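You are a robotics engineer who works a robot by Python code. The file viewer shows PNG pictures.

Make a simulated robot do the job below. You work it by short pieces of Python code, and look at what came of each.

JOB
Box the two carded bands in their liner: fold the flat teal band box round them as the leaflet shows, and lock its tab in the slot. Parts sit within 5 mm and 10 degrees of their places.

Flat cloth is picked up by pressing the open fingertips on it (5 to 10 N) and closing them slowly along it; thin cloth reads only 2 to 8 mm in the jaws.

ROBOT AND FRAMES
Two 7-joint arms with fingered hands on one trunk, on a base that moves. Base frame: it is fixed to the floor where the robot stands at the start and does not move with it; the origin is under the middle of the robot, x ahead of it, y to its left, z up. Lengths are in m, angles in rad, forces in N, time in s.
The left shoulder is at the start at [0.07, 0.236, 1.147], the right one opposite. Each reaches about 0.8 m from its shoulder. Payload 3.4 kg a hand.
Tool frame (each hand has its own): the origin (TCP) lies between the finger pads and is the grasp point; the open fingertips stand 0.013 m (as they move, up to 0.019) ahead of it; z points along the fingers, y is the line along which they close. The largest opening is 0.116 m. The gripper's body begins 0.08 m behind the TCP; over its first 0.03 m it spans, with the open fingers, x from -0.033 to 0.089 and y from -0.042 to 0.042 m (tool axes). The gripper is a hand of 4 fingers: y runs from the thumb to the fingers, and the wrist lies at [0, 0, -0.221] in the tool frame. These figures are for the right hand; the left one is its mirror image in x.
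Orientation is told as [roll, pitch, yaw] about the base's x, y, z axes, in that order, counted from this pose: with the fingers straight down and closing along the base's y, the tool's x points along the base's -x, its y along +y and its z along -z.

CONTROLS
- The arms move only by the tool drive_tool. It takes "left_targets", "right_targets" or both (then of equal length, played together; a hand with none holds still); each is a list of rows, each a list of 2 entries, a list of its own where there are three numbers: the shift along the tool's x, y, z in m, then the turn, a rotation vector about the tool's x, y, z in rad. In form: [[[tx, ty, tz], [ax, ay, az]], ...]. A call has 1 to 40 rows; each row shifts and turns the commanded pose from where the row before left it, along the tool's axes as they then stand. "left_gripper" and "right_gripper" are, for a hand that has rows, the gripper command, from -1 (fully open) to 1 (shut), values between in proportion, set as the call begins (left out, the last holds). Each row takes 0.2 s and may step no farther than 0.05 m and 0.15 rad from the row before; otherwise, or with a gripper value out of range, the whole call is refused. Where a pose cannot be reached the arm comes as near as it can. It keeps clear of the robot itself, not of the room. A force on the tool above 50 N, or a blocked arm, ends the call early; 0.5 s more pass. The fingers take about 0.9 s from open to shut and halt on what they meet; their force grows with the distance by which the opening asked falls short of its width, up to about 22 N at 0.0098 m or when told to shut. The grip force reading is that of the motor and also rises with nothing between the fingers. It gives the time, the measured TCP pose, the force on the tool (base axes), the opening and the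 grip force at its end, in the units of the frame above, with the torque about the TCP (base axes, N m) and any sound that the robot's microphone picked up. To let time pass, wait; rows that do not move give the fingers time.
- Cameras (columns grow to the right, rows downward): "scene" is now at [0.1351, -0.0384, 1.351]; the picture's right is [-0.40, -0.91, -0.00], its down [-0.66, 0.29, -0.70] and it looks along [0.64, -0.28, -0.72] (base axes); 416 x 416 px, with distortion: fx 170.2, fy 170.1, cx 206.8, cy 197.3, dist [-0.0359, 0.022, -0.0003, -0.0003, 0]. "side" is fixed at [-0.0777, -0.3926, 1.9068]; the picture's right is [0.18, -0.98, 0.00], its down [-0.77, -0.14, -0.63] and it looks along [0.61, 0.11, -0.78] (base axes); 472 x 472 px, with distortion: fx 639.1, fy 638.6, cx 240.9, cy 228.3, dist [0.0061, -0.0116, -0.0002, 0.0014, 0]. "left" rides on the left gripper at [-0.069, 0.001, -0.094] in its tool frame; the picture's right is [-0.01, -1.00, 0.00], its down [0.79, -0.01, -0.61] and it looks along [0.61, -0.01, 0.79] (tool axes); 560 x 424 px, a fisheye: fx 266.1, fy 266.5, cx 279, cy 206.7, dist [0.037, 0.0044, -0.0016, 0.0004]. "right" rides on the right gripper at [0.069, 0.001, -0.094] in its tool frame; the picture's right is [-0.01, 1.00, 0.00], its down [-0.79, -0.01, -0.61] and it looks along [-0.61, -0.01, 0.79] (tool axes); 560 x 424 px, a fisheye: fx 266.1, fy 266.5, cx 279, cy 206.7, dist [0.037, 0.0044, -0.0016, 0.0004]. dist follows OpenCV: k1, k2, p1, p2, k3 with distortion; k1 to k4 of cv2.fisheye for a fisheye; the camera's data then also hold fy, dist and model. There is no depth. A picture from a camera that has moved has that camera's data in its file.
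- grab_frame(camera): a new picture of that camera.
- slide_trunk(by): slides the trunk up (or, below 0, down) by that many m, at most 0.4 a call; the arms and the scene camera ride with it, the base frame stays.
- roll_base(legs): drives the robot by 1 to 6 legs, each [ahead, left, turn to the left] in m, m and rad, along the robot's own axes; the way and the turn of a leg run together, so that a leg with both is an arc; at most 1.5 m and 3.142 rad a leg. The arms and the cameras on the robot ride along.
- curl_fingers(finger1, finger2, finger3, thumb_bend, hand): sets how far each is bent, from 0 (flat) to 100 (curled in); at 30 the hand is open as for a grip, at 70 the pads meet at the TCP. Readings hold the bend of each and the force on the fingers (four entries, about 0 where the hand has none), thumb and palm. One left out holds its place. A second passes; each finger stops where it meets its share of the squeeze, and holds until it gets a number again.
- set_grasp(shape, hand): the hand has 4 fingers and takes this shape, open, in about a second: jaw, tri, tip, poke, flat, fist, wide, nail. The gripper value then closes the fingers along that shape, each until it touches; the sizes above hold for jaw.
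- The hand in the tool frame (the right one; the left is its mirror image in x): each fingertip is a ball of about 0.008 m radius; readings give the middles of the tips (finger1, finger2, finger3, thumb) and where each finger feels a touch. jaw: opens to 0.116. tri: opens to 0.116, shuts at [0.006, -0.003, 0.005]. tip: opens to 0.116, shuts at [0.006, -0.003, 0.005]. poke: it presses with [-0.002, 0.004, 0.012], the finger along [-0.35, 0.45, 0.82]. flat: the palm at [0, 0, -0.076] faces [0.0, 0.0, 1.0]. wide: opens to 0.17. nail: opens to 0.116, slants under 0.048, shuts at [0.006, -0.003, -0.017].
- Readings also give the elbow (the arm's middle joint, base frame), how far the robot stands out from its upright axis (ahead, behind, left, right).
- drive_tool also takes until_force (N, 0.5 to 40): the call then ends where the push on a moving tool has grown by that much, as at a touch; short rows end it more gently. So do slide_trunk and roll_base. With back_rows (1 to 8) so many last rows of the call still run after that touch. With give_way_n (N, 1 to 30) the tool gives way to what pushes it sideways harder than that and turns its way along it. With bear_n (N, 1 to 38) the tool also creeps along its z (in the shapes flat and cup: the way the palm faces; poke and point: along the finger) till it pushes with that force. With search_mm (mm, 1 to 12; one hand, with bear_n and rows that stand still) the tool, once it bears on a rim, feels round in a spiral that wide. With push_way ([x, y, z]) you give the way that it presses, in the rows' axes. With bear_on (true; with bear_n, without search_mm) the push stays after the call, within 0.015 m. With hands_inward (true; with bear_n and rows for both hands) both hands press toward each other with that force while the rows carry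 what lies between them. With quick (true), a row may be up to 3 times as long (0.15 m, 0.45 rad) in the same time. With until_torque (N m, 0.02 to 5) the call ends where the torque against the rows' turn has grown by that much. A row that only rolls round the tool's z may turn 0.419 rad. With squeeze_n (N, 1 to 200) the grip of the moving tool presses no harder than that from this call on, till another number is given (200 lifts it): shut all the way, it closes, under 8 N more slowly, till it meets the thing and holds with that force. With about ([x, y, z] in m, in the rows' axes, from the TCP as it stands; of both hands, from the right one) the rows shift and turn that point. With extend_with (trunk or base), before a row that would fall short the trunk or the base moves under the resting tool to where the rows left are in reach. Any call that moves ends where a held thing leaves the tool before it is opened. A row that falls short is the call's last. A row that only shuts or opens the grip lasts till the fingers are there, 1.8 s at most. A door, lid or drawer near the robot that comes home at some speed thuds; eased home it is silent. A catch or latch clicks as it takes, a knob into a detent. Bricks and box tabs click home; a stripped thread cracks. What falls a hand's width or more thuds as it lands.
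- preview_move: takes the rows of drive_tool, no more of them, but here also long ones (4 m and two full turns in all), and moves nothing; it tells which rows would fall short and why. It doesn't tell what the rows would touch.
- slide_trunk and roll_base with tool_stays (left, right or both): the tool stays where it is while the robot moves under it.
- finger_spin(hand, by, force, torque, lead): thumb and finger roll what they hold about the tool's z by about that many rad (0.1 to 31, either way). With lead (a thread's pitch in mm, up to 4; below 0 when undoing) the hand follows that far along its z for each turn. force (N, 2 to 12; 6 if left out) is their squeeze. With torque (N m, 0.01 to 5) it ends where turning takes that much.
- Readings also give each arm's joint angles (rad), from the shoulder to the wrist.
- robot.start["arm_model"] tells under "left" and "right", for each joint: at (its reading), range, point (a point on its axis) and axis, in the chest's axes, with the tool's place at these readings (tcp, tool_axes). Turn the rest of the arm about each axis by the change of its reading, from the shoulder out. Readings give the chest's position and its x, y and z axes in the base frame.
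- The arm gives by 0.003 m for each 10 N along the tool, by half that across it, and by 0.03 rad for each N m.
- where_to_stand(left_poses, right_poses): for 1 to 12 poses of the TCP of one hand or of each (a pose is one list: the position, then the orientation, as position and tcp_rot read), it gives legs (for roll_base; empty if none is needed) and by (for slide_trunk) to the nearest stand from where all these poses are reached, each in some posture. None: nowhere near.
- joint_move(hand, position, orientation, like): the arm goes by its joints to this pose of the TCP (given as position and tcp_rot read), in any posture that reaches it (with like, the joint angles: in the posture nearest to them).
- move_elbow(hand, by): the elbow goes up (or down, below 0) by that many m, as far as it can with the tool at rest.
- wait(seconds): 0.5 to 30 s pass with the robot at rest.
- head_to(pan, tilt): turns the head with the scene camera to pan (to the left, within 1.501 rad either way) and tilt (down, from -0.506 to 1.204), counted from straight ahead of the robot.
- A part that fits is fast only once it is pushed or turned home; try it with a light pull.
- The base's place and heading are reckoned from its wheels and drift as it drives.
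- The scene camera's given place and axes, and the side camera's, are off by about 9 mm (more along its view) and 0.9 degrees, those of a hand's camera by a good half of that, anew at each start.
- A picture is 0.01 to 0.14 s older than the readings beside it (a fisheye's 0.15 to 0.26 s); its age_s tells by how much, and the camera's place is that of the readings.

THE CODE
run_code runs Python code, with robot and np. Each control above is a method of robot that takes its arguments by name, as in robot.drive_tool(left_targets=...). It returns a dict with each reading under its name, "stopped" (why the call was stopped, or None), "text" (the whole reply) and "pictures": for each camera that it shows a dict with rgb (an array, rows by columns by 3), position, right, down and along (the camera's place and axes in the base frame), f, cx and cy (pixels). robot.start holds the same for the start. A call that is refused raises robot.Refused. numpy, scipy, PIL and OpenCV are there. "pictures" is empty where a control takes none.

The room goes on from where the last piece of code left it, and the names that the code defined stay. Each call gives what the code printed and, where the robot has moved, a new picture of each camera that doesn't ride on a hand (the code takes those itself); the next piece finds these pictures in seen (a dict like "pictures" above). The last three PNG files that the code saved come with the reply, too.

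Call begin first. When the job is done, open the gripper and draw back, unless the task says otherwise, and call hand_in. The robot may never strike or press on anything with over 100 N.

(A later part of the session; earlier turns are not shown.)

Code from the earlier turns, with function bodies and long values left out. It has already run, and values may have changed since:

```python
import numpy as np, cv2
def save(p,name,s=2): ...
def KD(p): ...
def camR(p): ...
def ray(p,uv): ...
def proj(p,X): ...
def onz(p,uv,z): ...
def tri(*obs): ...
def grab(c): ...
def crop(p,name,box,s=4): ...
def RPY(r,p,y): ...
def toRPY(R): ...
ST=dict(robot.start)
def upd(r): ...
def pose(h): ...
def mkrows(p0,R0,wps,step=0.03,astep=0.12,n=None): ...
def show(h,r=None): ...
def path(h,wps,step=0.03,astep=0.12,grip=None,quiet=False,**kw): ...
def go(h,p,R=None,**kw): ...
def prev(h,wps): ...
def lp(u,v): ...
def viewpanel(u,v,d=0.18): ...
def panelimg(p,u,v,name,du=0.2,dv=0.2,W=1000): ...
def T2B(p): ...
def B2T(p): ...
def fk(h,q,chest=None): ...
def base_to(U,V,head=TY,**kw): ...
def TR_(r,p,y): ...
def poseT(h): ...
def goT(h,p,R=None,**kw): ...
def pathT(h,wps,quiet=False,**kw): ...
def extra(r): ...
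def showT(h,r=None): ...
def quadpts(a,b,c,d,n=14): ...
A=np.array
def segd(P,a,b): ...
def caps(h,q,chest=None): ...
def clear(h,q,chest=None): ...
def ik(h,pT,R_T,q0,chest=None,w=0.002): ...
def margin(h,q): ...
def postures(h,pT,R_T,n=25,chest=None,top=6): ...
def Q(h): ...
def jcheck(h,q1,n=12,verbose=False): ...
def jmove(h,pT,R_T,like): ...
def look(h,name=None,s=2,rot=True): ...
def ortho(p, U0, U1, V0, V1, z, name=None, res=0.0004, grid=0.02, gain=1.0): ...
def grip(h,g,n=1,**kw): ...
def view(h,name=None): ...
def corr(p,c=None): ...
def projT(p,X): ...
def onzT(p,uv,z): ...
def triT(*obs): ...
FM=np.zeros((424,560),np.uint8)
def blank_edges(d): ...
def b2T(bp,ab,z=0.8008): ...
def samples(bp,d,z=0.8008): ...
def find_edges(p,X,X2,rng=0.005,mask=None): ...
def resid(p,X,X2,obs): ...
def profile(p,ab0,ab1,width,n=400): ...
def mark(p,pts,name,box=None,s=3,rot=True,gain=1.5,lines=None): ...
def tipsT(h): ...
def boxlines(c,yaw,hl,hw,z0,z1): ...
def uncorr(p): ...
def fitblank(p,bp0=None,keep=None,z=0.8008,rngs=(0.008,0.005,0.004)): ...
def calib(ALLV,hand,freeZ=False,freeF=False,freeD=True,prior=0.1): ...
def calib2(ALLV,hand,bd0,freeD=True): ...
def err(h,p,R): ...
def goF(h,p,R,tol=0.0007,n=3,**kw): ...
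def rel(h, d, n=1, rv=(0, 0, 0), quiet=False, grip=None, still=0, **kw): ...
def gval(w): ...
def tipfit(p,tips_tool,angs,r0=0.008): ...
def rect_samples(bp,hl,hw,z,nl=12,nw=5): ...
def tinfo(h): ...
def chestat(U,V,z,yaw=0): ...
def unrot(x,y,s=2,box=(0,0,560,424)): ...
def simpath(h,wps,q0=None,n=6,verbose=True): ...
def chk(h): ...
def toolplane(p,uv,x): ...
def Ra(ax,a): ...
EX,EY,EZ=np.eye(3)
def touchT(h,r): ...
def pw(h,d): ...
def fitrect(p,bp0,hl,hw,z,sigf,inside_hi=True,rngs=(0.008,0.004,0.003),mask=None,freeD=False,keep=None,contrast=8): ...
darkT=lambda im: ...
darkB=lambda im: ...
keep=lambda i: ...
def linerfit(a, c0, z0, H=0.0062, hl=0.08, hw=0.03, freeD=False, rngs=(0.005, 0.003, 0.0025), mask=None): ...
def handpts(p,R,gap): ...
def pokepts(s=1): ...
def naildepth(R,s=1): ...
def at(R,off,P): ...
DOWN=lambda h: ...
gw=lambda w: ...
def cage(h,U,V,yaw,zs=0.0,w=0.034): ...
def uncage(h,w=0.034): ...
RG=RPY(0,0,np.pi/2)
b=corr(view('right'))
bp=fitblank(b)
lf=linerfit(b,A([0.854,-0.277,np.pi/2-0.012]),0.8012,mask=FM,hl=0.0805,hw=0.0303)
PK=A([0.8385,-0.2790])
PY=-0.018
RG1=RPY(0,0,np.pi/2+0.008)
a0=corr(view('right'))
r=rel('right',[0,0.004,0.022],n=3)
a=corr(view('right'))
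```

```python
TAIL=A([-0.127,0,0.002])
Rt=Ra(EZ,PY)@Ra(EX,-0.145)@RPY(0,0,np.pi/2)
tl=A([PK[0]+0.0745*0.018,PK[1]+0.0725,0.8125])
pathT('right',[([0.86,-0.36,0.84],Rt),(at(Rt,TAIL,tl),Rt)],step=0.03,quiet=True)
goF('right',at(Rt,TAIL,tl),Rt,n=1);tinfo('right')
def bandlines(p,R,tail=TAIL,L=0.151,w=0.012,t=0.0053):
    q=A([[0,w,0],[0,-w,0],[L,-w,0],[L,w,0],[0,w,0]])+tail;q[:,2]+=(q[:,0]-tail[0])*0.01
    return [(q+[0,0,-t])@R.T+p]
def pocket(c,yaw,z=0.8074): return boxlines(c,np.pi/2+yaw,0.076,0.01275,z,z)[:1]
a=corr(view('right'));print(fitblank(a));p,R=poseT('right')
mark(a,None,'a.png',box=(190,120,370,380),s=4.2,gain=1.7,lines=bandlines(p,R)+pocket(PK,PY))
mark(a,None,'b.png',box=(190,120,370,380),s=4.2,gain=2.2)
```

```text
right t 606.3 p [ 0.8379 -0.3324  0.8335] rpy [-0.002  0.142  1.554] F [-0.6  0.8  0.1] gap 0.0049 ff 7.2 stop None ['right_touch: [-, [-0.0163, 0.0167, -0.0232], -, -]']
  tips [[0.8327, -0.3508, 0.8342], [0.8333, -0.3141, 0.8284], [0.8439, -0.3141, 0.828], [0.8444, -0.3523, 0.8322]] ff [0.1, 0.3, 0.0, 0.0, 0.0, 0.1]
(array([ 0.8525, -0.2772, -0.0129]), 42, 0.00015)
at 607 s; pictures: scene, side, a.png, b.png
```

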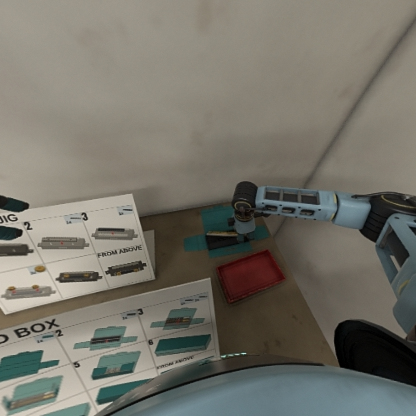

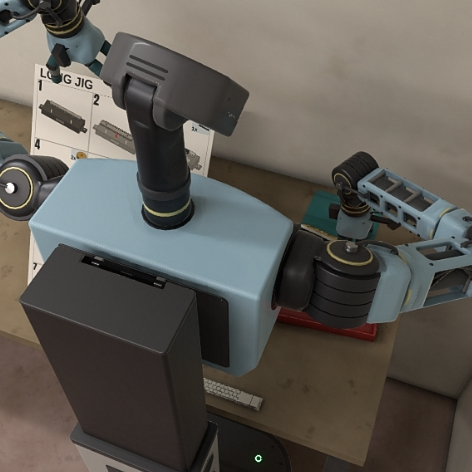

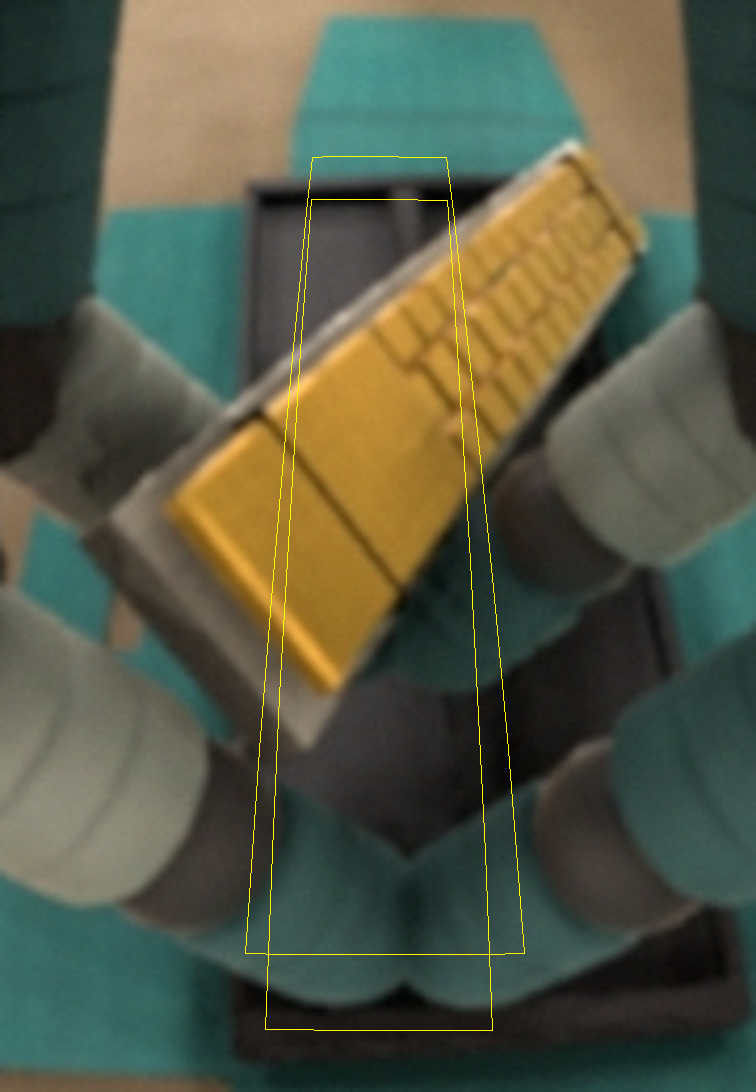

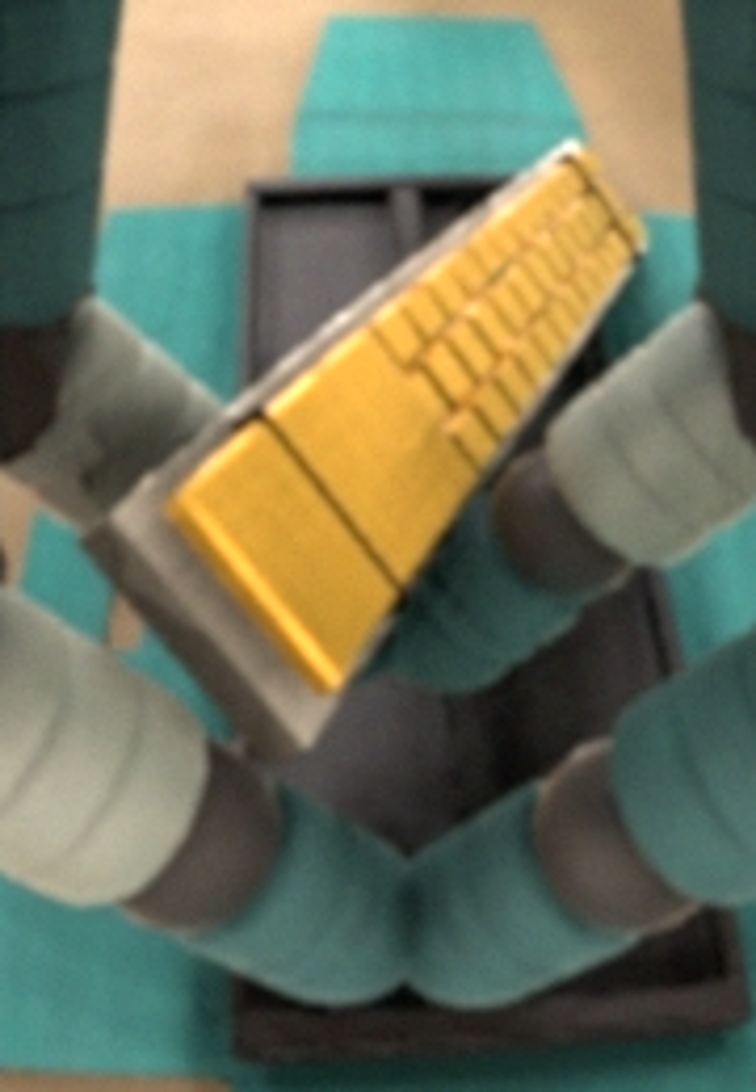

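```python
import inspect
r=robot.wait(seconds=0.5); upd(r)
print(r['text'])
pr=view('right'); pl=view('left')
from PIL import Image
Image.fromarray(pr['rgb']).resize((1120,848),Image.LANCZOS).save('r.png')
Image.fromarray(pl['rgb']).resize((1120,848),Image.LANCZOS).save('l.png')
```

```text
t: 607.3
left_position: [0.7368, 0.0156, 1.225]
left_tcp_rot: [0.001, -0.298, -0.183]
left_contact_force: [0.1, 0.3, 0.0]
left_mean force: [0.04, 0.23, 0.04]
left_torque: [-0.01, 0.03, 0.02]
left_finger_gap: 0.1151
left_finger_force: 0.0
left_shape: jaw
left_bend: [30.0, 30.0, 30.0, 31.0]
left_finger forces: [0.1, 0.0, 0.0, 0.0, 0.0, 0.0]
left_fingertips: [[-0.0184, 0.0656, 0.0048], [0.0199, 0.0663, 0.0052], [0.0185, -0.0651, 0.0048], [-0.0183, -0.0657, 0.0038]]
left_joint angles: [2.365, 1.339, -1.431, 2.292, -1.049, 1.943, -0.517]
left_elbow: [0.5949, 0.2717, 1.2745]
right_position: [0.7628, -0.48, 0.8336]
right_tcp_rot: [-0.002, 0.142, 1.371]
right_contact_force: [1.0, -0.6, -0.2]
right_mean force: [0.69, 0.08, -0.27]
right_torque: [0.03, 0.02, 0.02]
right_finger_gap: 0.0049
right_finger_force: 7.2
right_shape: jaw
right_bend: [72.0, 72.0, 71.0, 69.0]
right_finger forces: [0.3, 0.3, 0.0, 0.0, 0.0, 0.0]
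right_fingertips: [[0.0184, 0.0049, 0.0019], [-0.0188, 0.0049, 0.0025], [-0.019, -0.0057, 0.0029], [0.0194, -0.0069, 0.0041]]
right_touch: [-, [-0.017, 0.0169, -0.0245], -, -]
right_joint angles: [1.141, 0.874, -1.545, 1.885, -2.004, 1.492, 1.08]
right_elbow: [0.5542, -0.6571, 1.1257]
trunk travel left (down, up): [-0.712, 0.228]
robot x, y, heading: [0.3812, -0.1938, -0.172]
stands out: [0.474, 0.263, 0.561, 0.491]
chest position: [0.3857, -0.1918, 1.2054]
chest axes: [[0.9848, -0.1737, -0.0021], [0.1737, 0.9848, -0.0003], [0.0021, -0.0001, 1.0]]
head pan, tilt: [-0.201, 0.852]
at 608 s; pictures: scene, side, r.png, l.png
```

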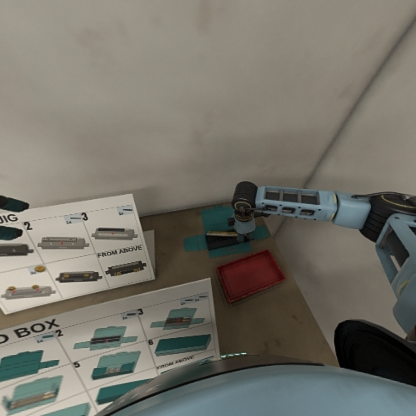

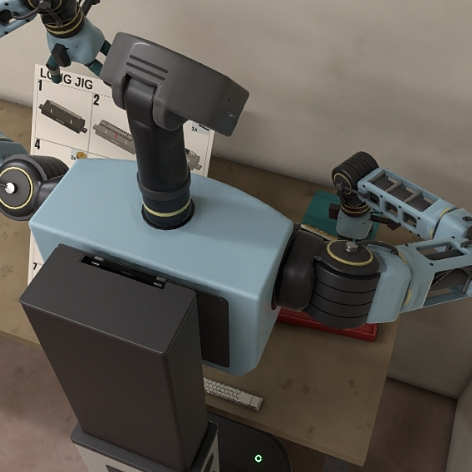

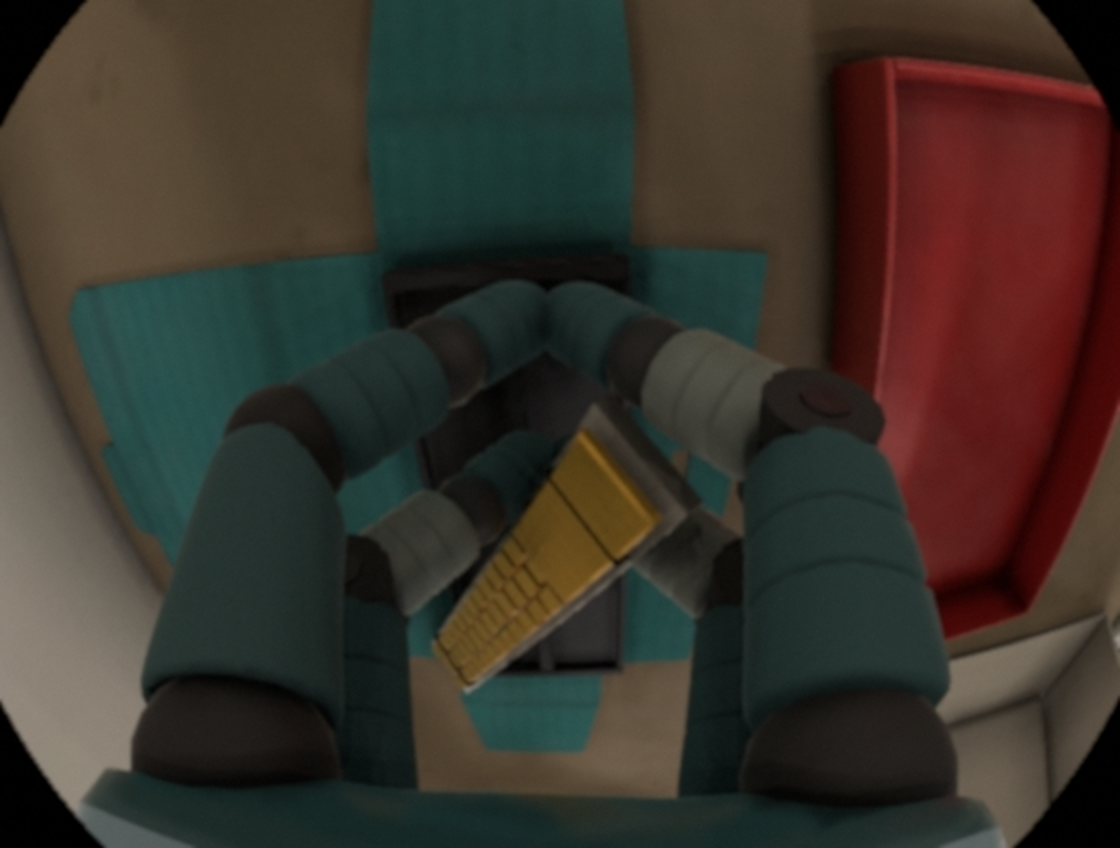

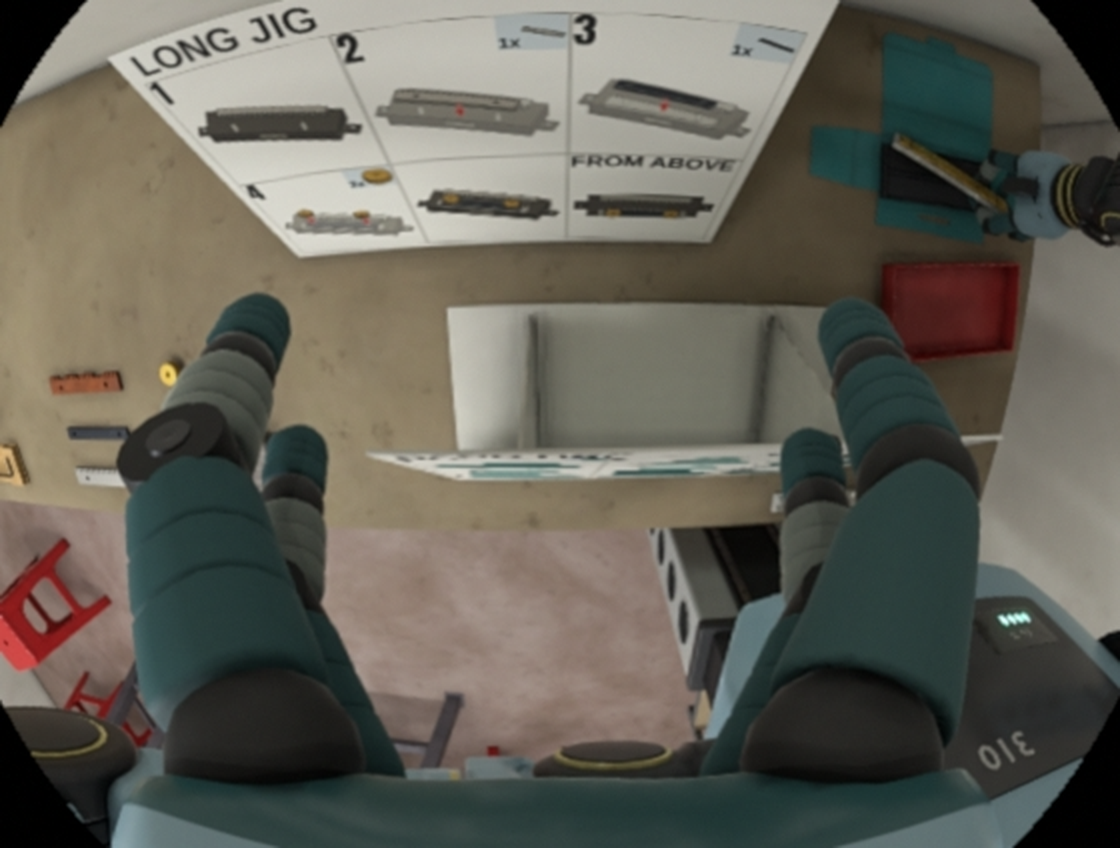

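```python
print(np.round(tipsT('right'),4)); p0,R0=poseT('right'); print(p0,np.round(R0,3))
R1=RPY(0,0,np.pi/2-0.018)
print(np.round(R1,3))
goT('right',A([p0[0],p0[1]-0.002,0.8225]),R1,step=0.002,astep=0.02,until_force=4)
print(np.round(tipsT('right'),4)); print(ST['right_touch'] if 'right_touch' in ST else None)
pr=view('right'); pl=view('left')
Image.fromarray(pr['rgb']).resize((1120,848),Image.LANCZOS).save('r.png')
Image.fromarray(pl['rgb'][0:140,380:560]).resize((1080,840),Image.LANCZOS).save('l.png')
```

```text
[[ 0.8326 -0.3507  0.8343]
 [ 0.8331 -0.314   0.8285]
 [ 0.8437 -0.314   0.8281]
 [ 0.8443 -0.3522  0.8323]]
[ 0.8377 -0.3323  0.8336] [[-0.016 -1.    -0.   ]
 [-0.99   0.016 -0.142]
 [ 0.142 -0.002 -0.99 ]]
[[-0.018 -1.     0.   ]
 [-1.     0.018  0.   ]
 [ 0.     0.    -1.   ]]
right t 610.5 p [ 0.8354 -0.3344  0.8243] rpy [0.003 0.007 1.555] F [-0.2 -0.7  0. ] gap 0.0049 ff 7.2 stop None []
[[ 0.8302 -0.3527  0.8225]
 [ 0.8308 -0.3155  0.8217]
 [ 0.8414 -0.3155  0.8212]
 [ 0.842  -0.3539  0.8203]]
[None, [-0.0173, 0.0173, -0.024], None, None]
at 611 s; pictures: scene, side, r.png, l.png
```

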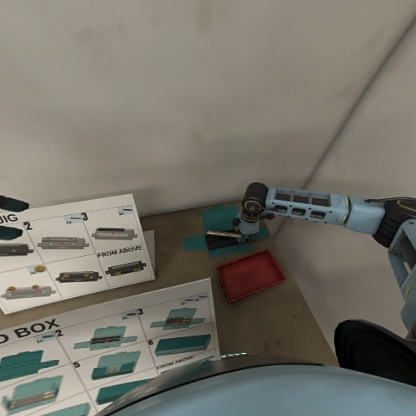

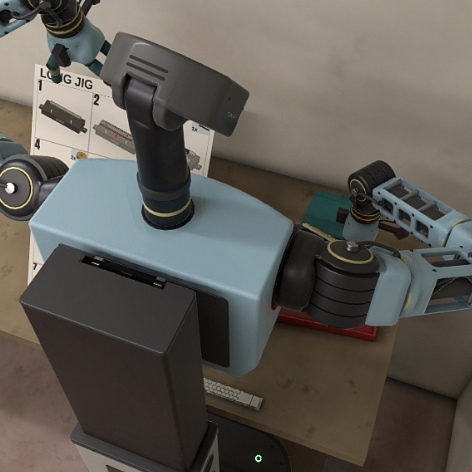

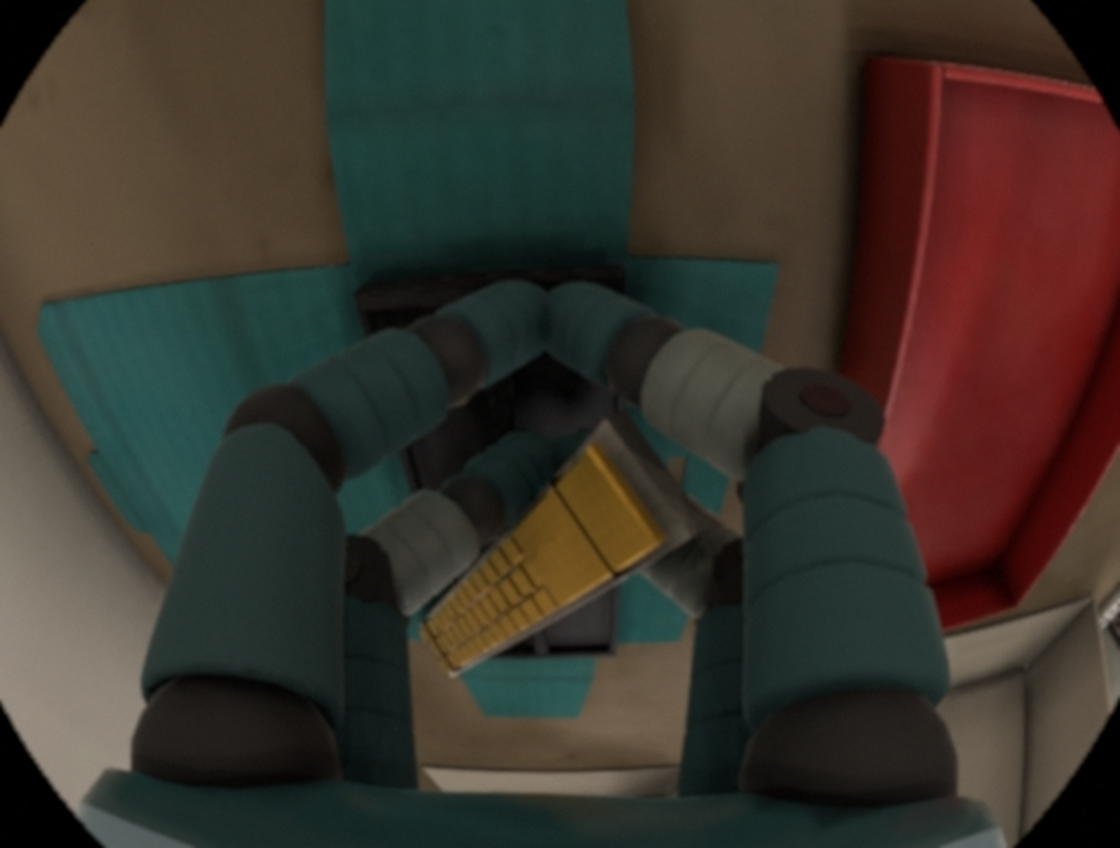

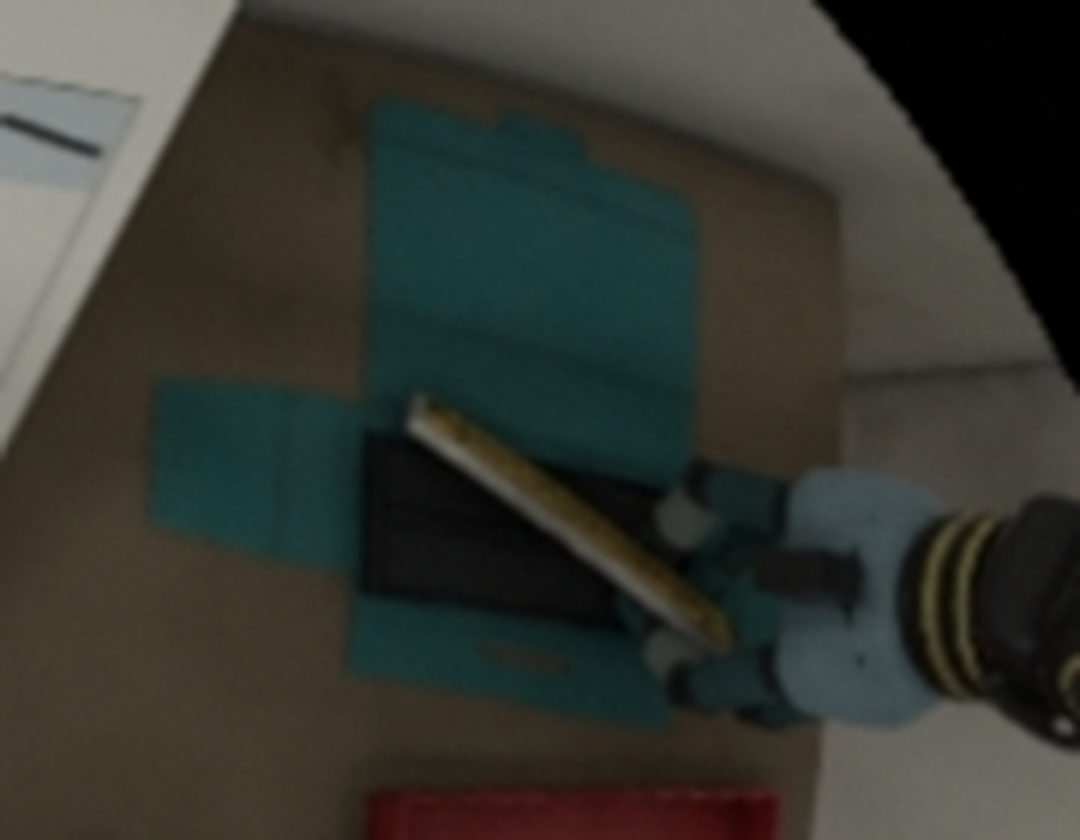

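```python
R2=Ra(EY,-0.45)@R1
goT('right',A([0.838,-0.336,0.8225]),R2,step=0.002,astep=0.03,until_force=4)
print(np.round(tipsT('right'),4)); print(ST['right_touch'] if 'right_touch' in ST else None)
pr=view('right'); pl=view('left')
Image.fromarray(pr['rgb']).resize((1120,848),Image.LANCZOS).save('r.png')
Image.fromarray(pl['rgb'][0:140,380:560]).resize((1080,840),Image.LANCZOS).save('l.png')
```

```text
right t 615.3 p [ 0.8372 -0.3358  0.8233] rpy [-0.453 -0.013  1.552] F [ 0.3  0.6 -0.8] gap 0.0049 ff 7.1 stop None ['right_touch: [-, [-0.0193, 0.0138, -0.0223], -, -]']
[[ 0.8333 -0.3541  0.8192]
 [ 0.833  -0.3164  0.8182]
 [ 0.8439 -0.3169  0.8234]
 [ 0.8448 -0.3553  0.8224]]
[None, [-0.0193, 0.0138, -0.0223], None, None]
at 616 s; pictures: scene, side, r.png, l.png
```

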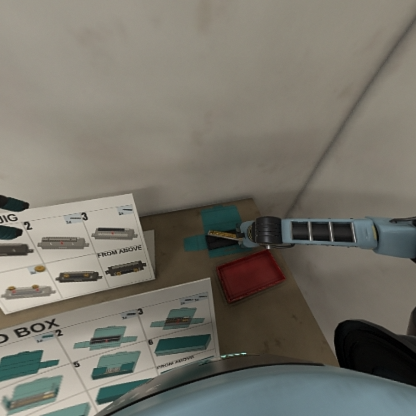

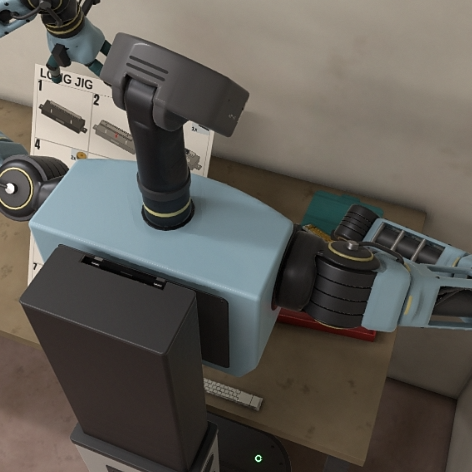

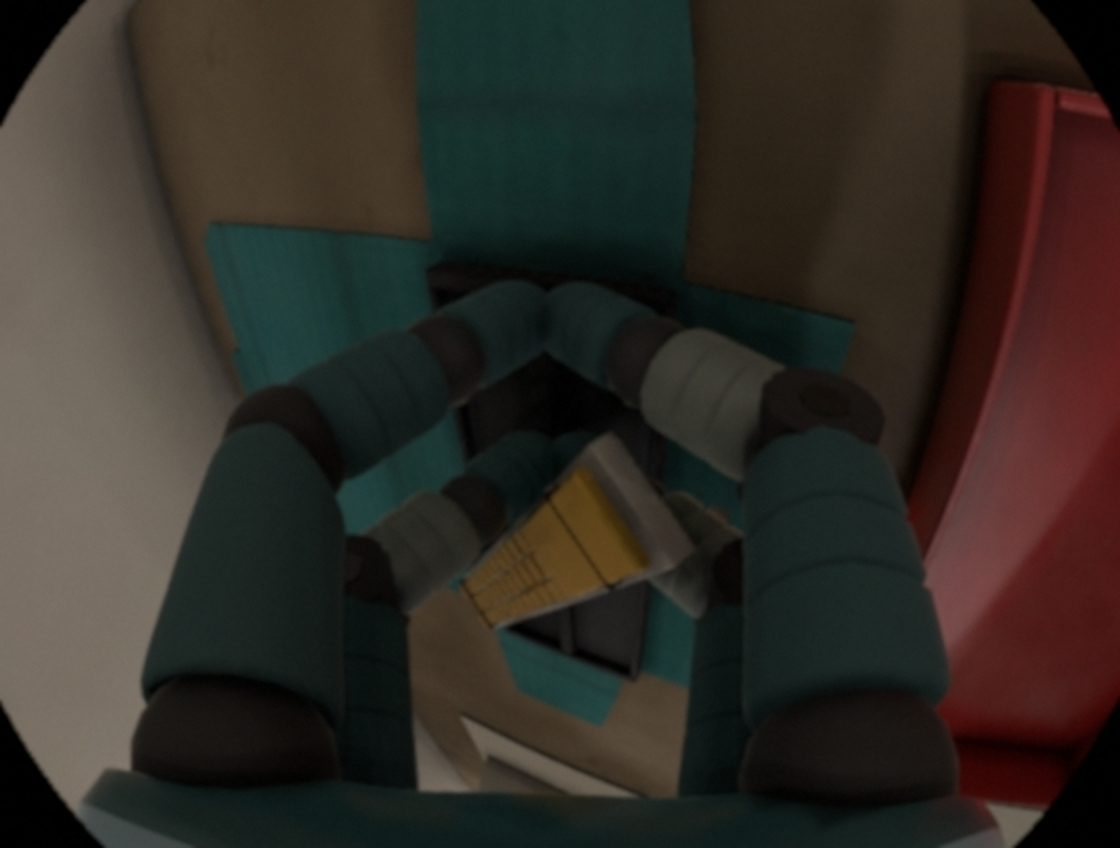

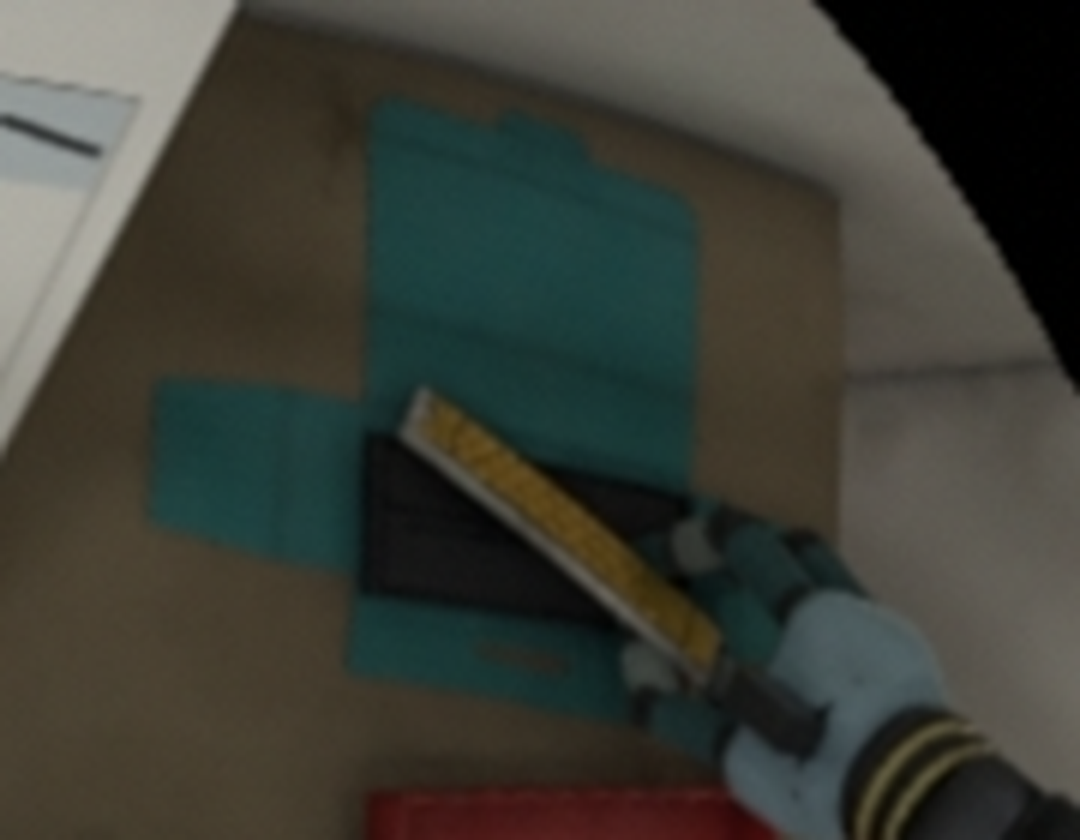

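```python
rel('right',(0.002,-0.014,0.0005),7,until_force=4)
print(np.round(tipsT('right'),4)); print(ST['right_touch'] if 'right_touch' in ST else None)
pr=view('right'); pl=view('left')
Image.fromarray(pr['rgb']).resize((1120,848),Image.LANCZOS).save('r.png')
Image.fromarray(pl['rgb'][0:140,380:560]).resize((1080,840),Image.LANCZOS).save('l.png')
```

```text
right t 618.2 p [ 0.8403 -0.3492  0.8211] rpy [-0.451 -0.013  1.555] F [-0.4  1.7 -0.3] gap 0.0049 ff 6.9 stop None ['right_touch: [-, [-0.0195, 0.0159, -0.0243], -, -]']
[[ 0.8364 -0.3674  0.817 ]
 [ 0.836  -0.3298  0.816 ]
 [ 0.847  -0.3303  0.8212]
 [ 0.848  -0.3687  0.8202]]
[None, [-0.0195, 0.0159, -0.0243], None, None]
at 619 s; pictures: scene, side, r.png, l.png
```

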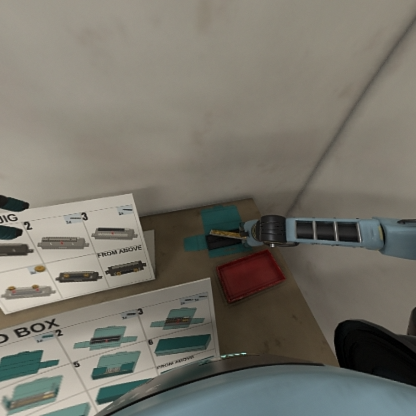

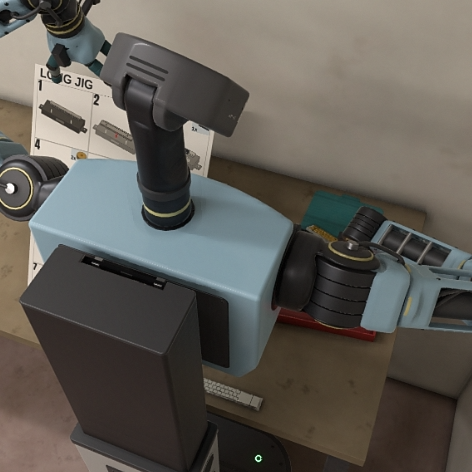

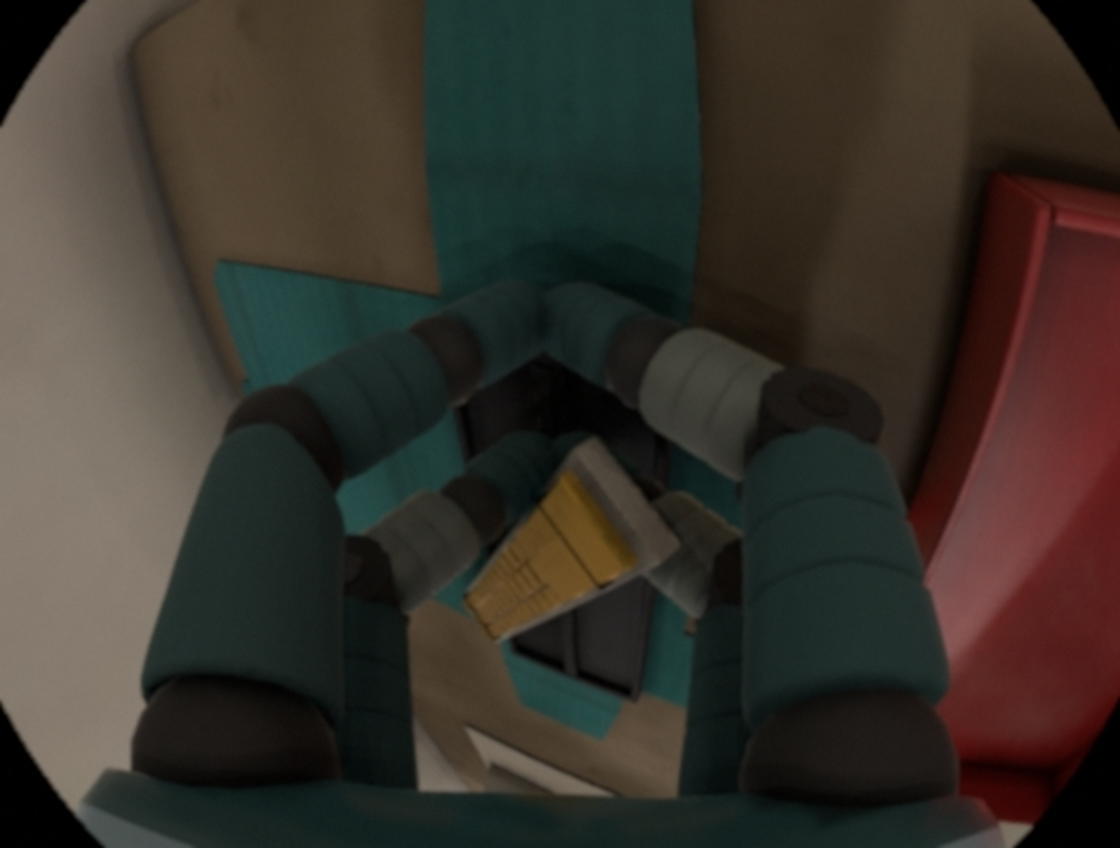

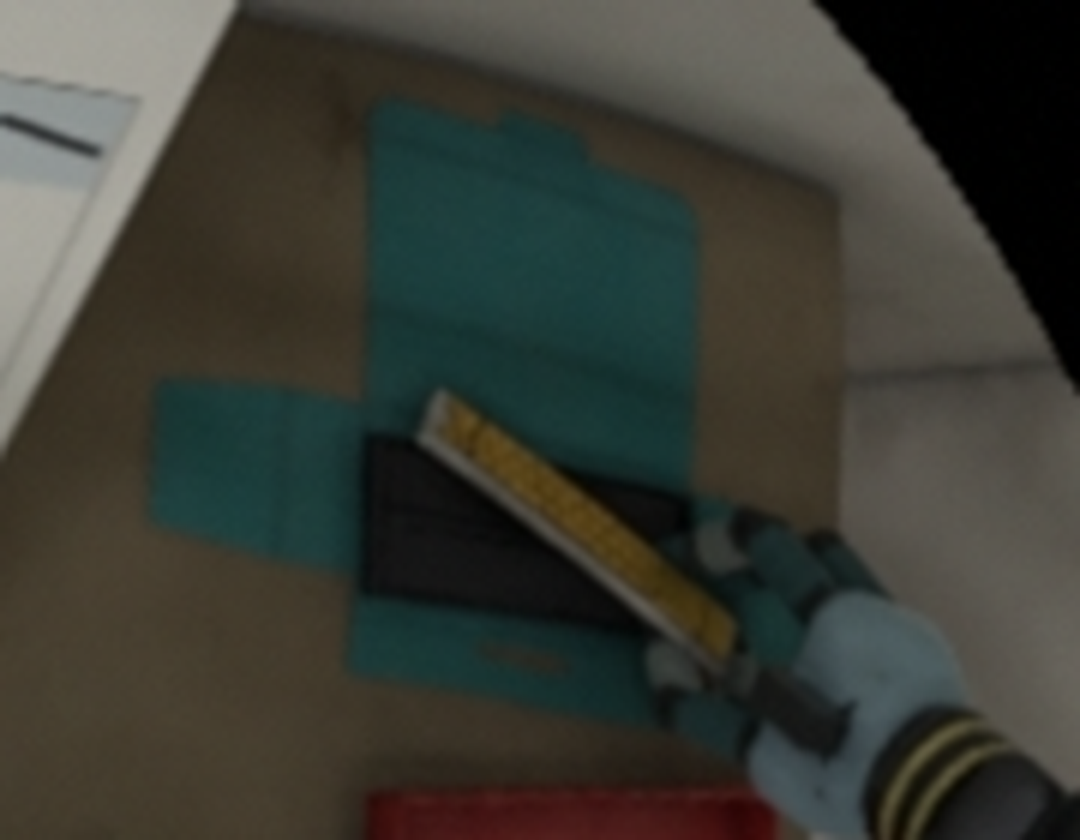

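```python
rel('right',(0.002,0,0.003),2)
rel('right',(0.0,-0.03,0.0),1,still=1)
print(np.round(tipsT('right'),4)); print(ST['right_touch'] if 'right_touch' in ST else None)
pr=view('right'); pl=view('left')
Image.fromarray(pr['rgb']).resize((1120,848),Image.LANCZOS).save('r.png')
Image.fromarray(pl['rgb'][0:140,380:560]).resize((1080,840),Image.LANCZOS).save('l.png')
```

```text
right t 620.0 p [ 0.841  -0.3499  0.8231] rpy [-0.451 -0.013  1.555] F [ 1.   0.6 -0.5] gap 0.0049 ff 6.3 stop None ['right_touch: [-, [-0.019, 0.0139, -0.0213], -, -]']
right t 620.8 p [ 0.8431 -0.3796  0.8244] rpy [-0.451 -0.015  1.555] F [ 0.4 -0.4 -0.1] gap 0.0049 ff 7.0 stop None ['right_touch: [-, [-0.0193, 0.012, -0.0184], -, -]']
[[ 0.8392 -0.3978  0.8203]
 [ 0.8388 -0.3602  0.8194]
 [ 0.8498 -0.3607  0.8246]
 [ 0.8508 -0.3991  0.8234]]
[None, [-0.0193, 0.012, -0.0184], None, None]
at 622 s; pictures: scene, side, r.png, l.png
```

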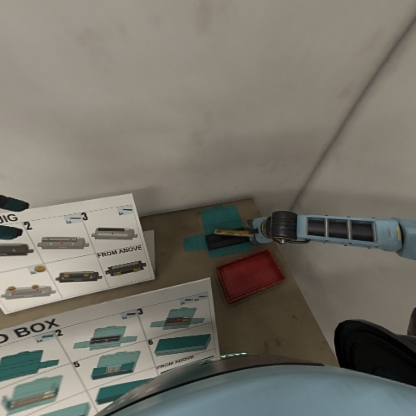

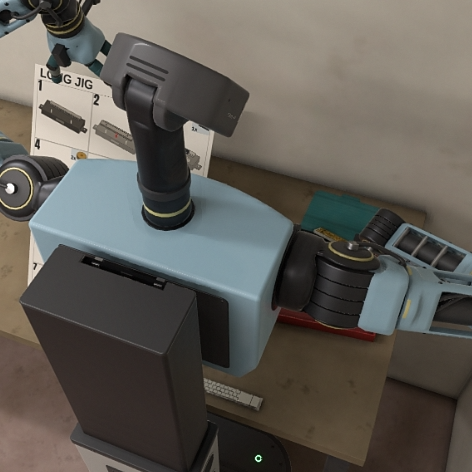

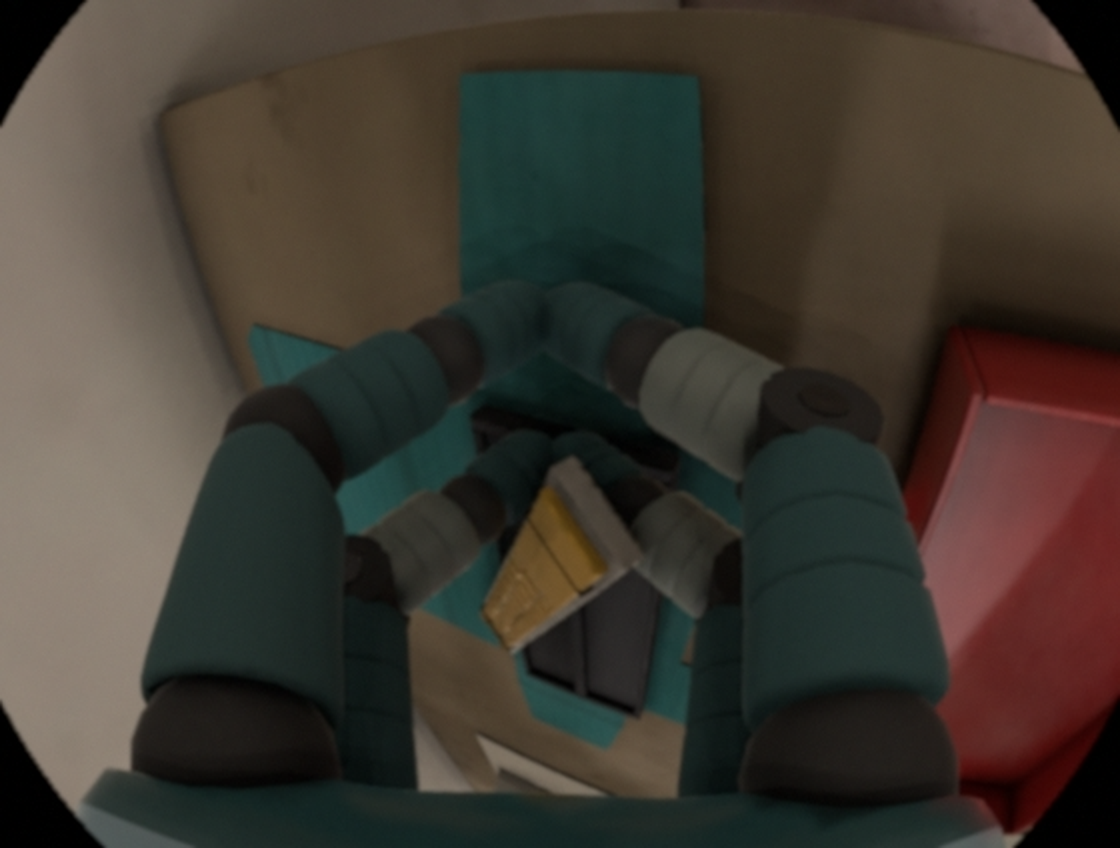

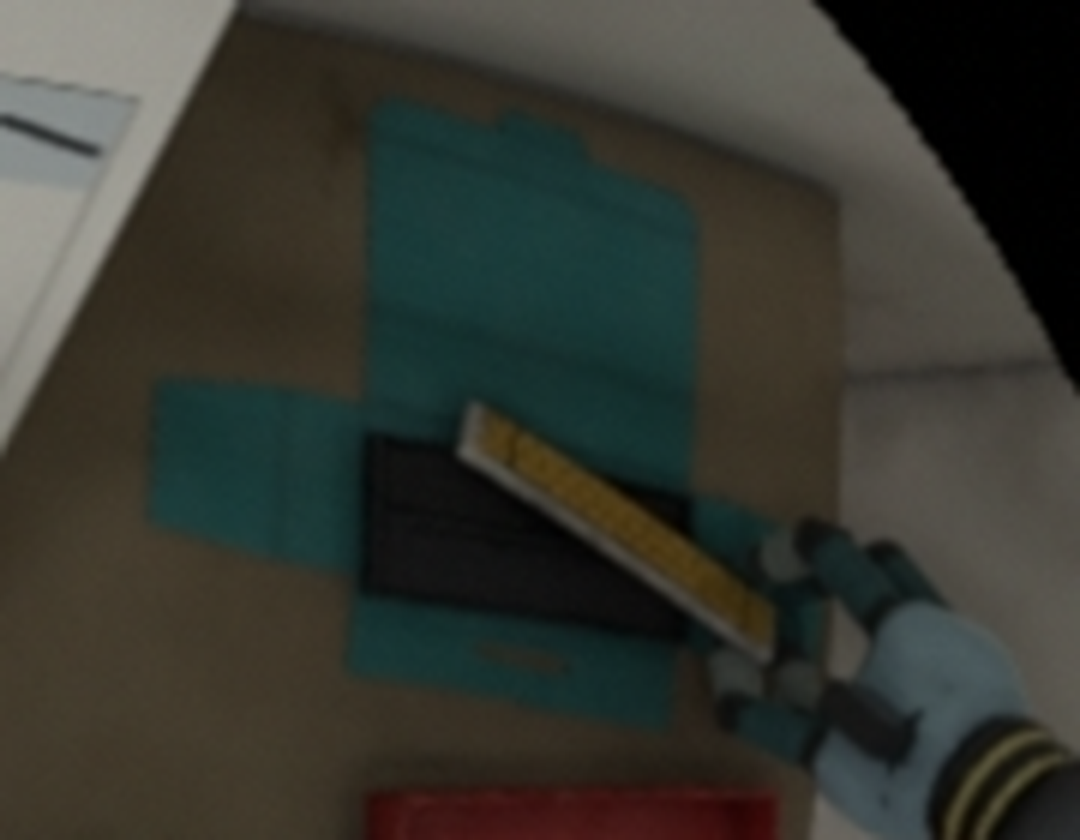

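```python
rel('right',(-0.002,-0.016,-0.002),1,still=1)
print(np.round(tipsT('right'),4)); print(ST['right_touch'] if 'right_touch' in ST else None)
pr=view('right'); pl=view('left')
Image.fromarray(pr['rgb']).resize((1120,848),Image.LANCZOS).save('r.png')
Image.fromarray(pl['rgb'][0:140,380:560]).resize((1080,840),Image.LANCZOS).save('l.png')
```

```text
right t 622.6 p [ 0.8384 -0.3969  0.824 ] rpy [-0.453 -0.016  1.555] F [ 0.6 -0.2 -0.8] gap 0.0049 ff 7.0 stop None ['right_touch: [-, [-0.0186, 0.0137, -0.0206], -, -]']
[[ 0.8345 -0.4152  0.8199]
 [ 0.8341 -0.3776  0.819 ]
 [ 0.8451 -0.378   0.8242]
 [ 0.8461 -0.4164  0.823 ]]
[None, [-0.0186, 0.0137, -0.0206], None, None]
at 624 s; pictures: scene, side, r.png, l.png
```

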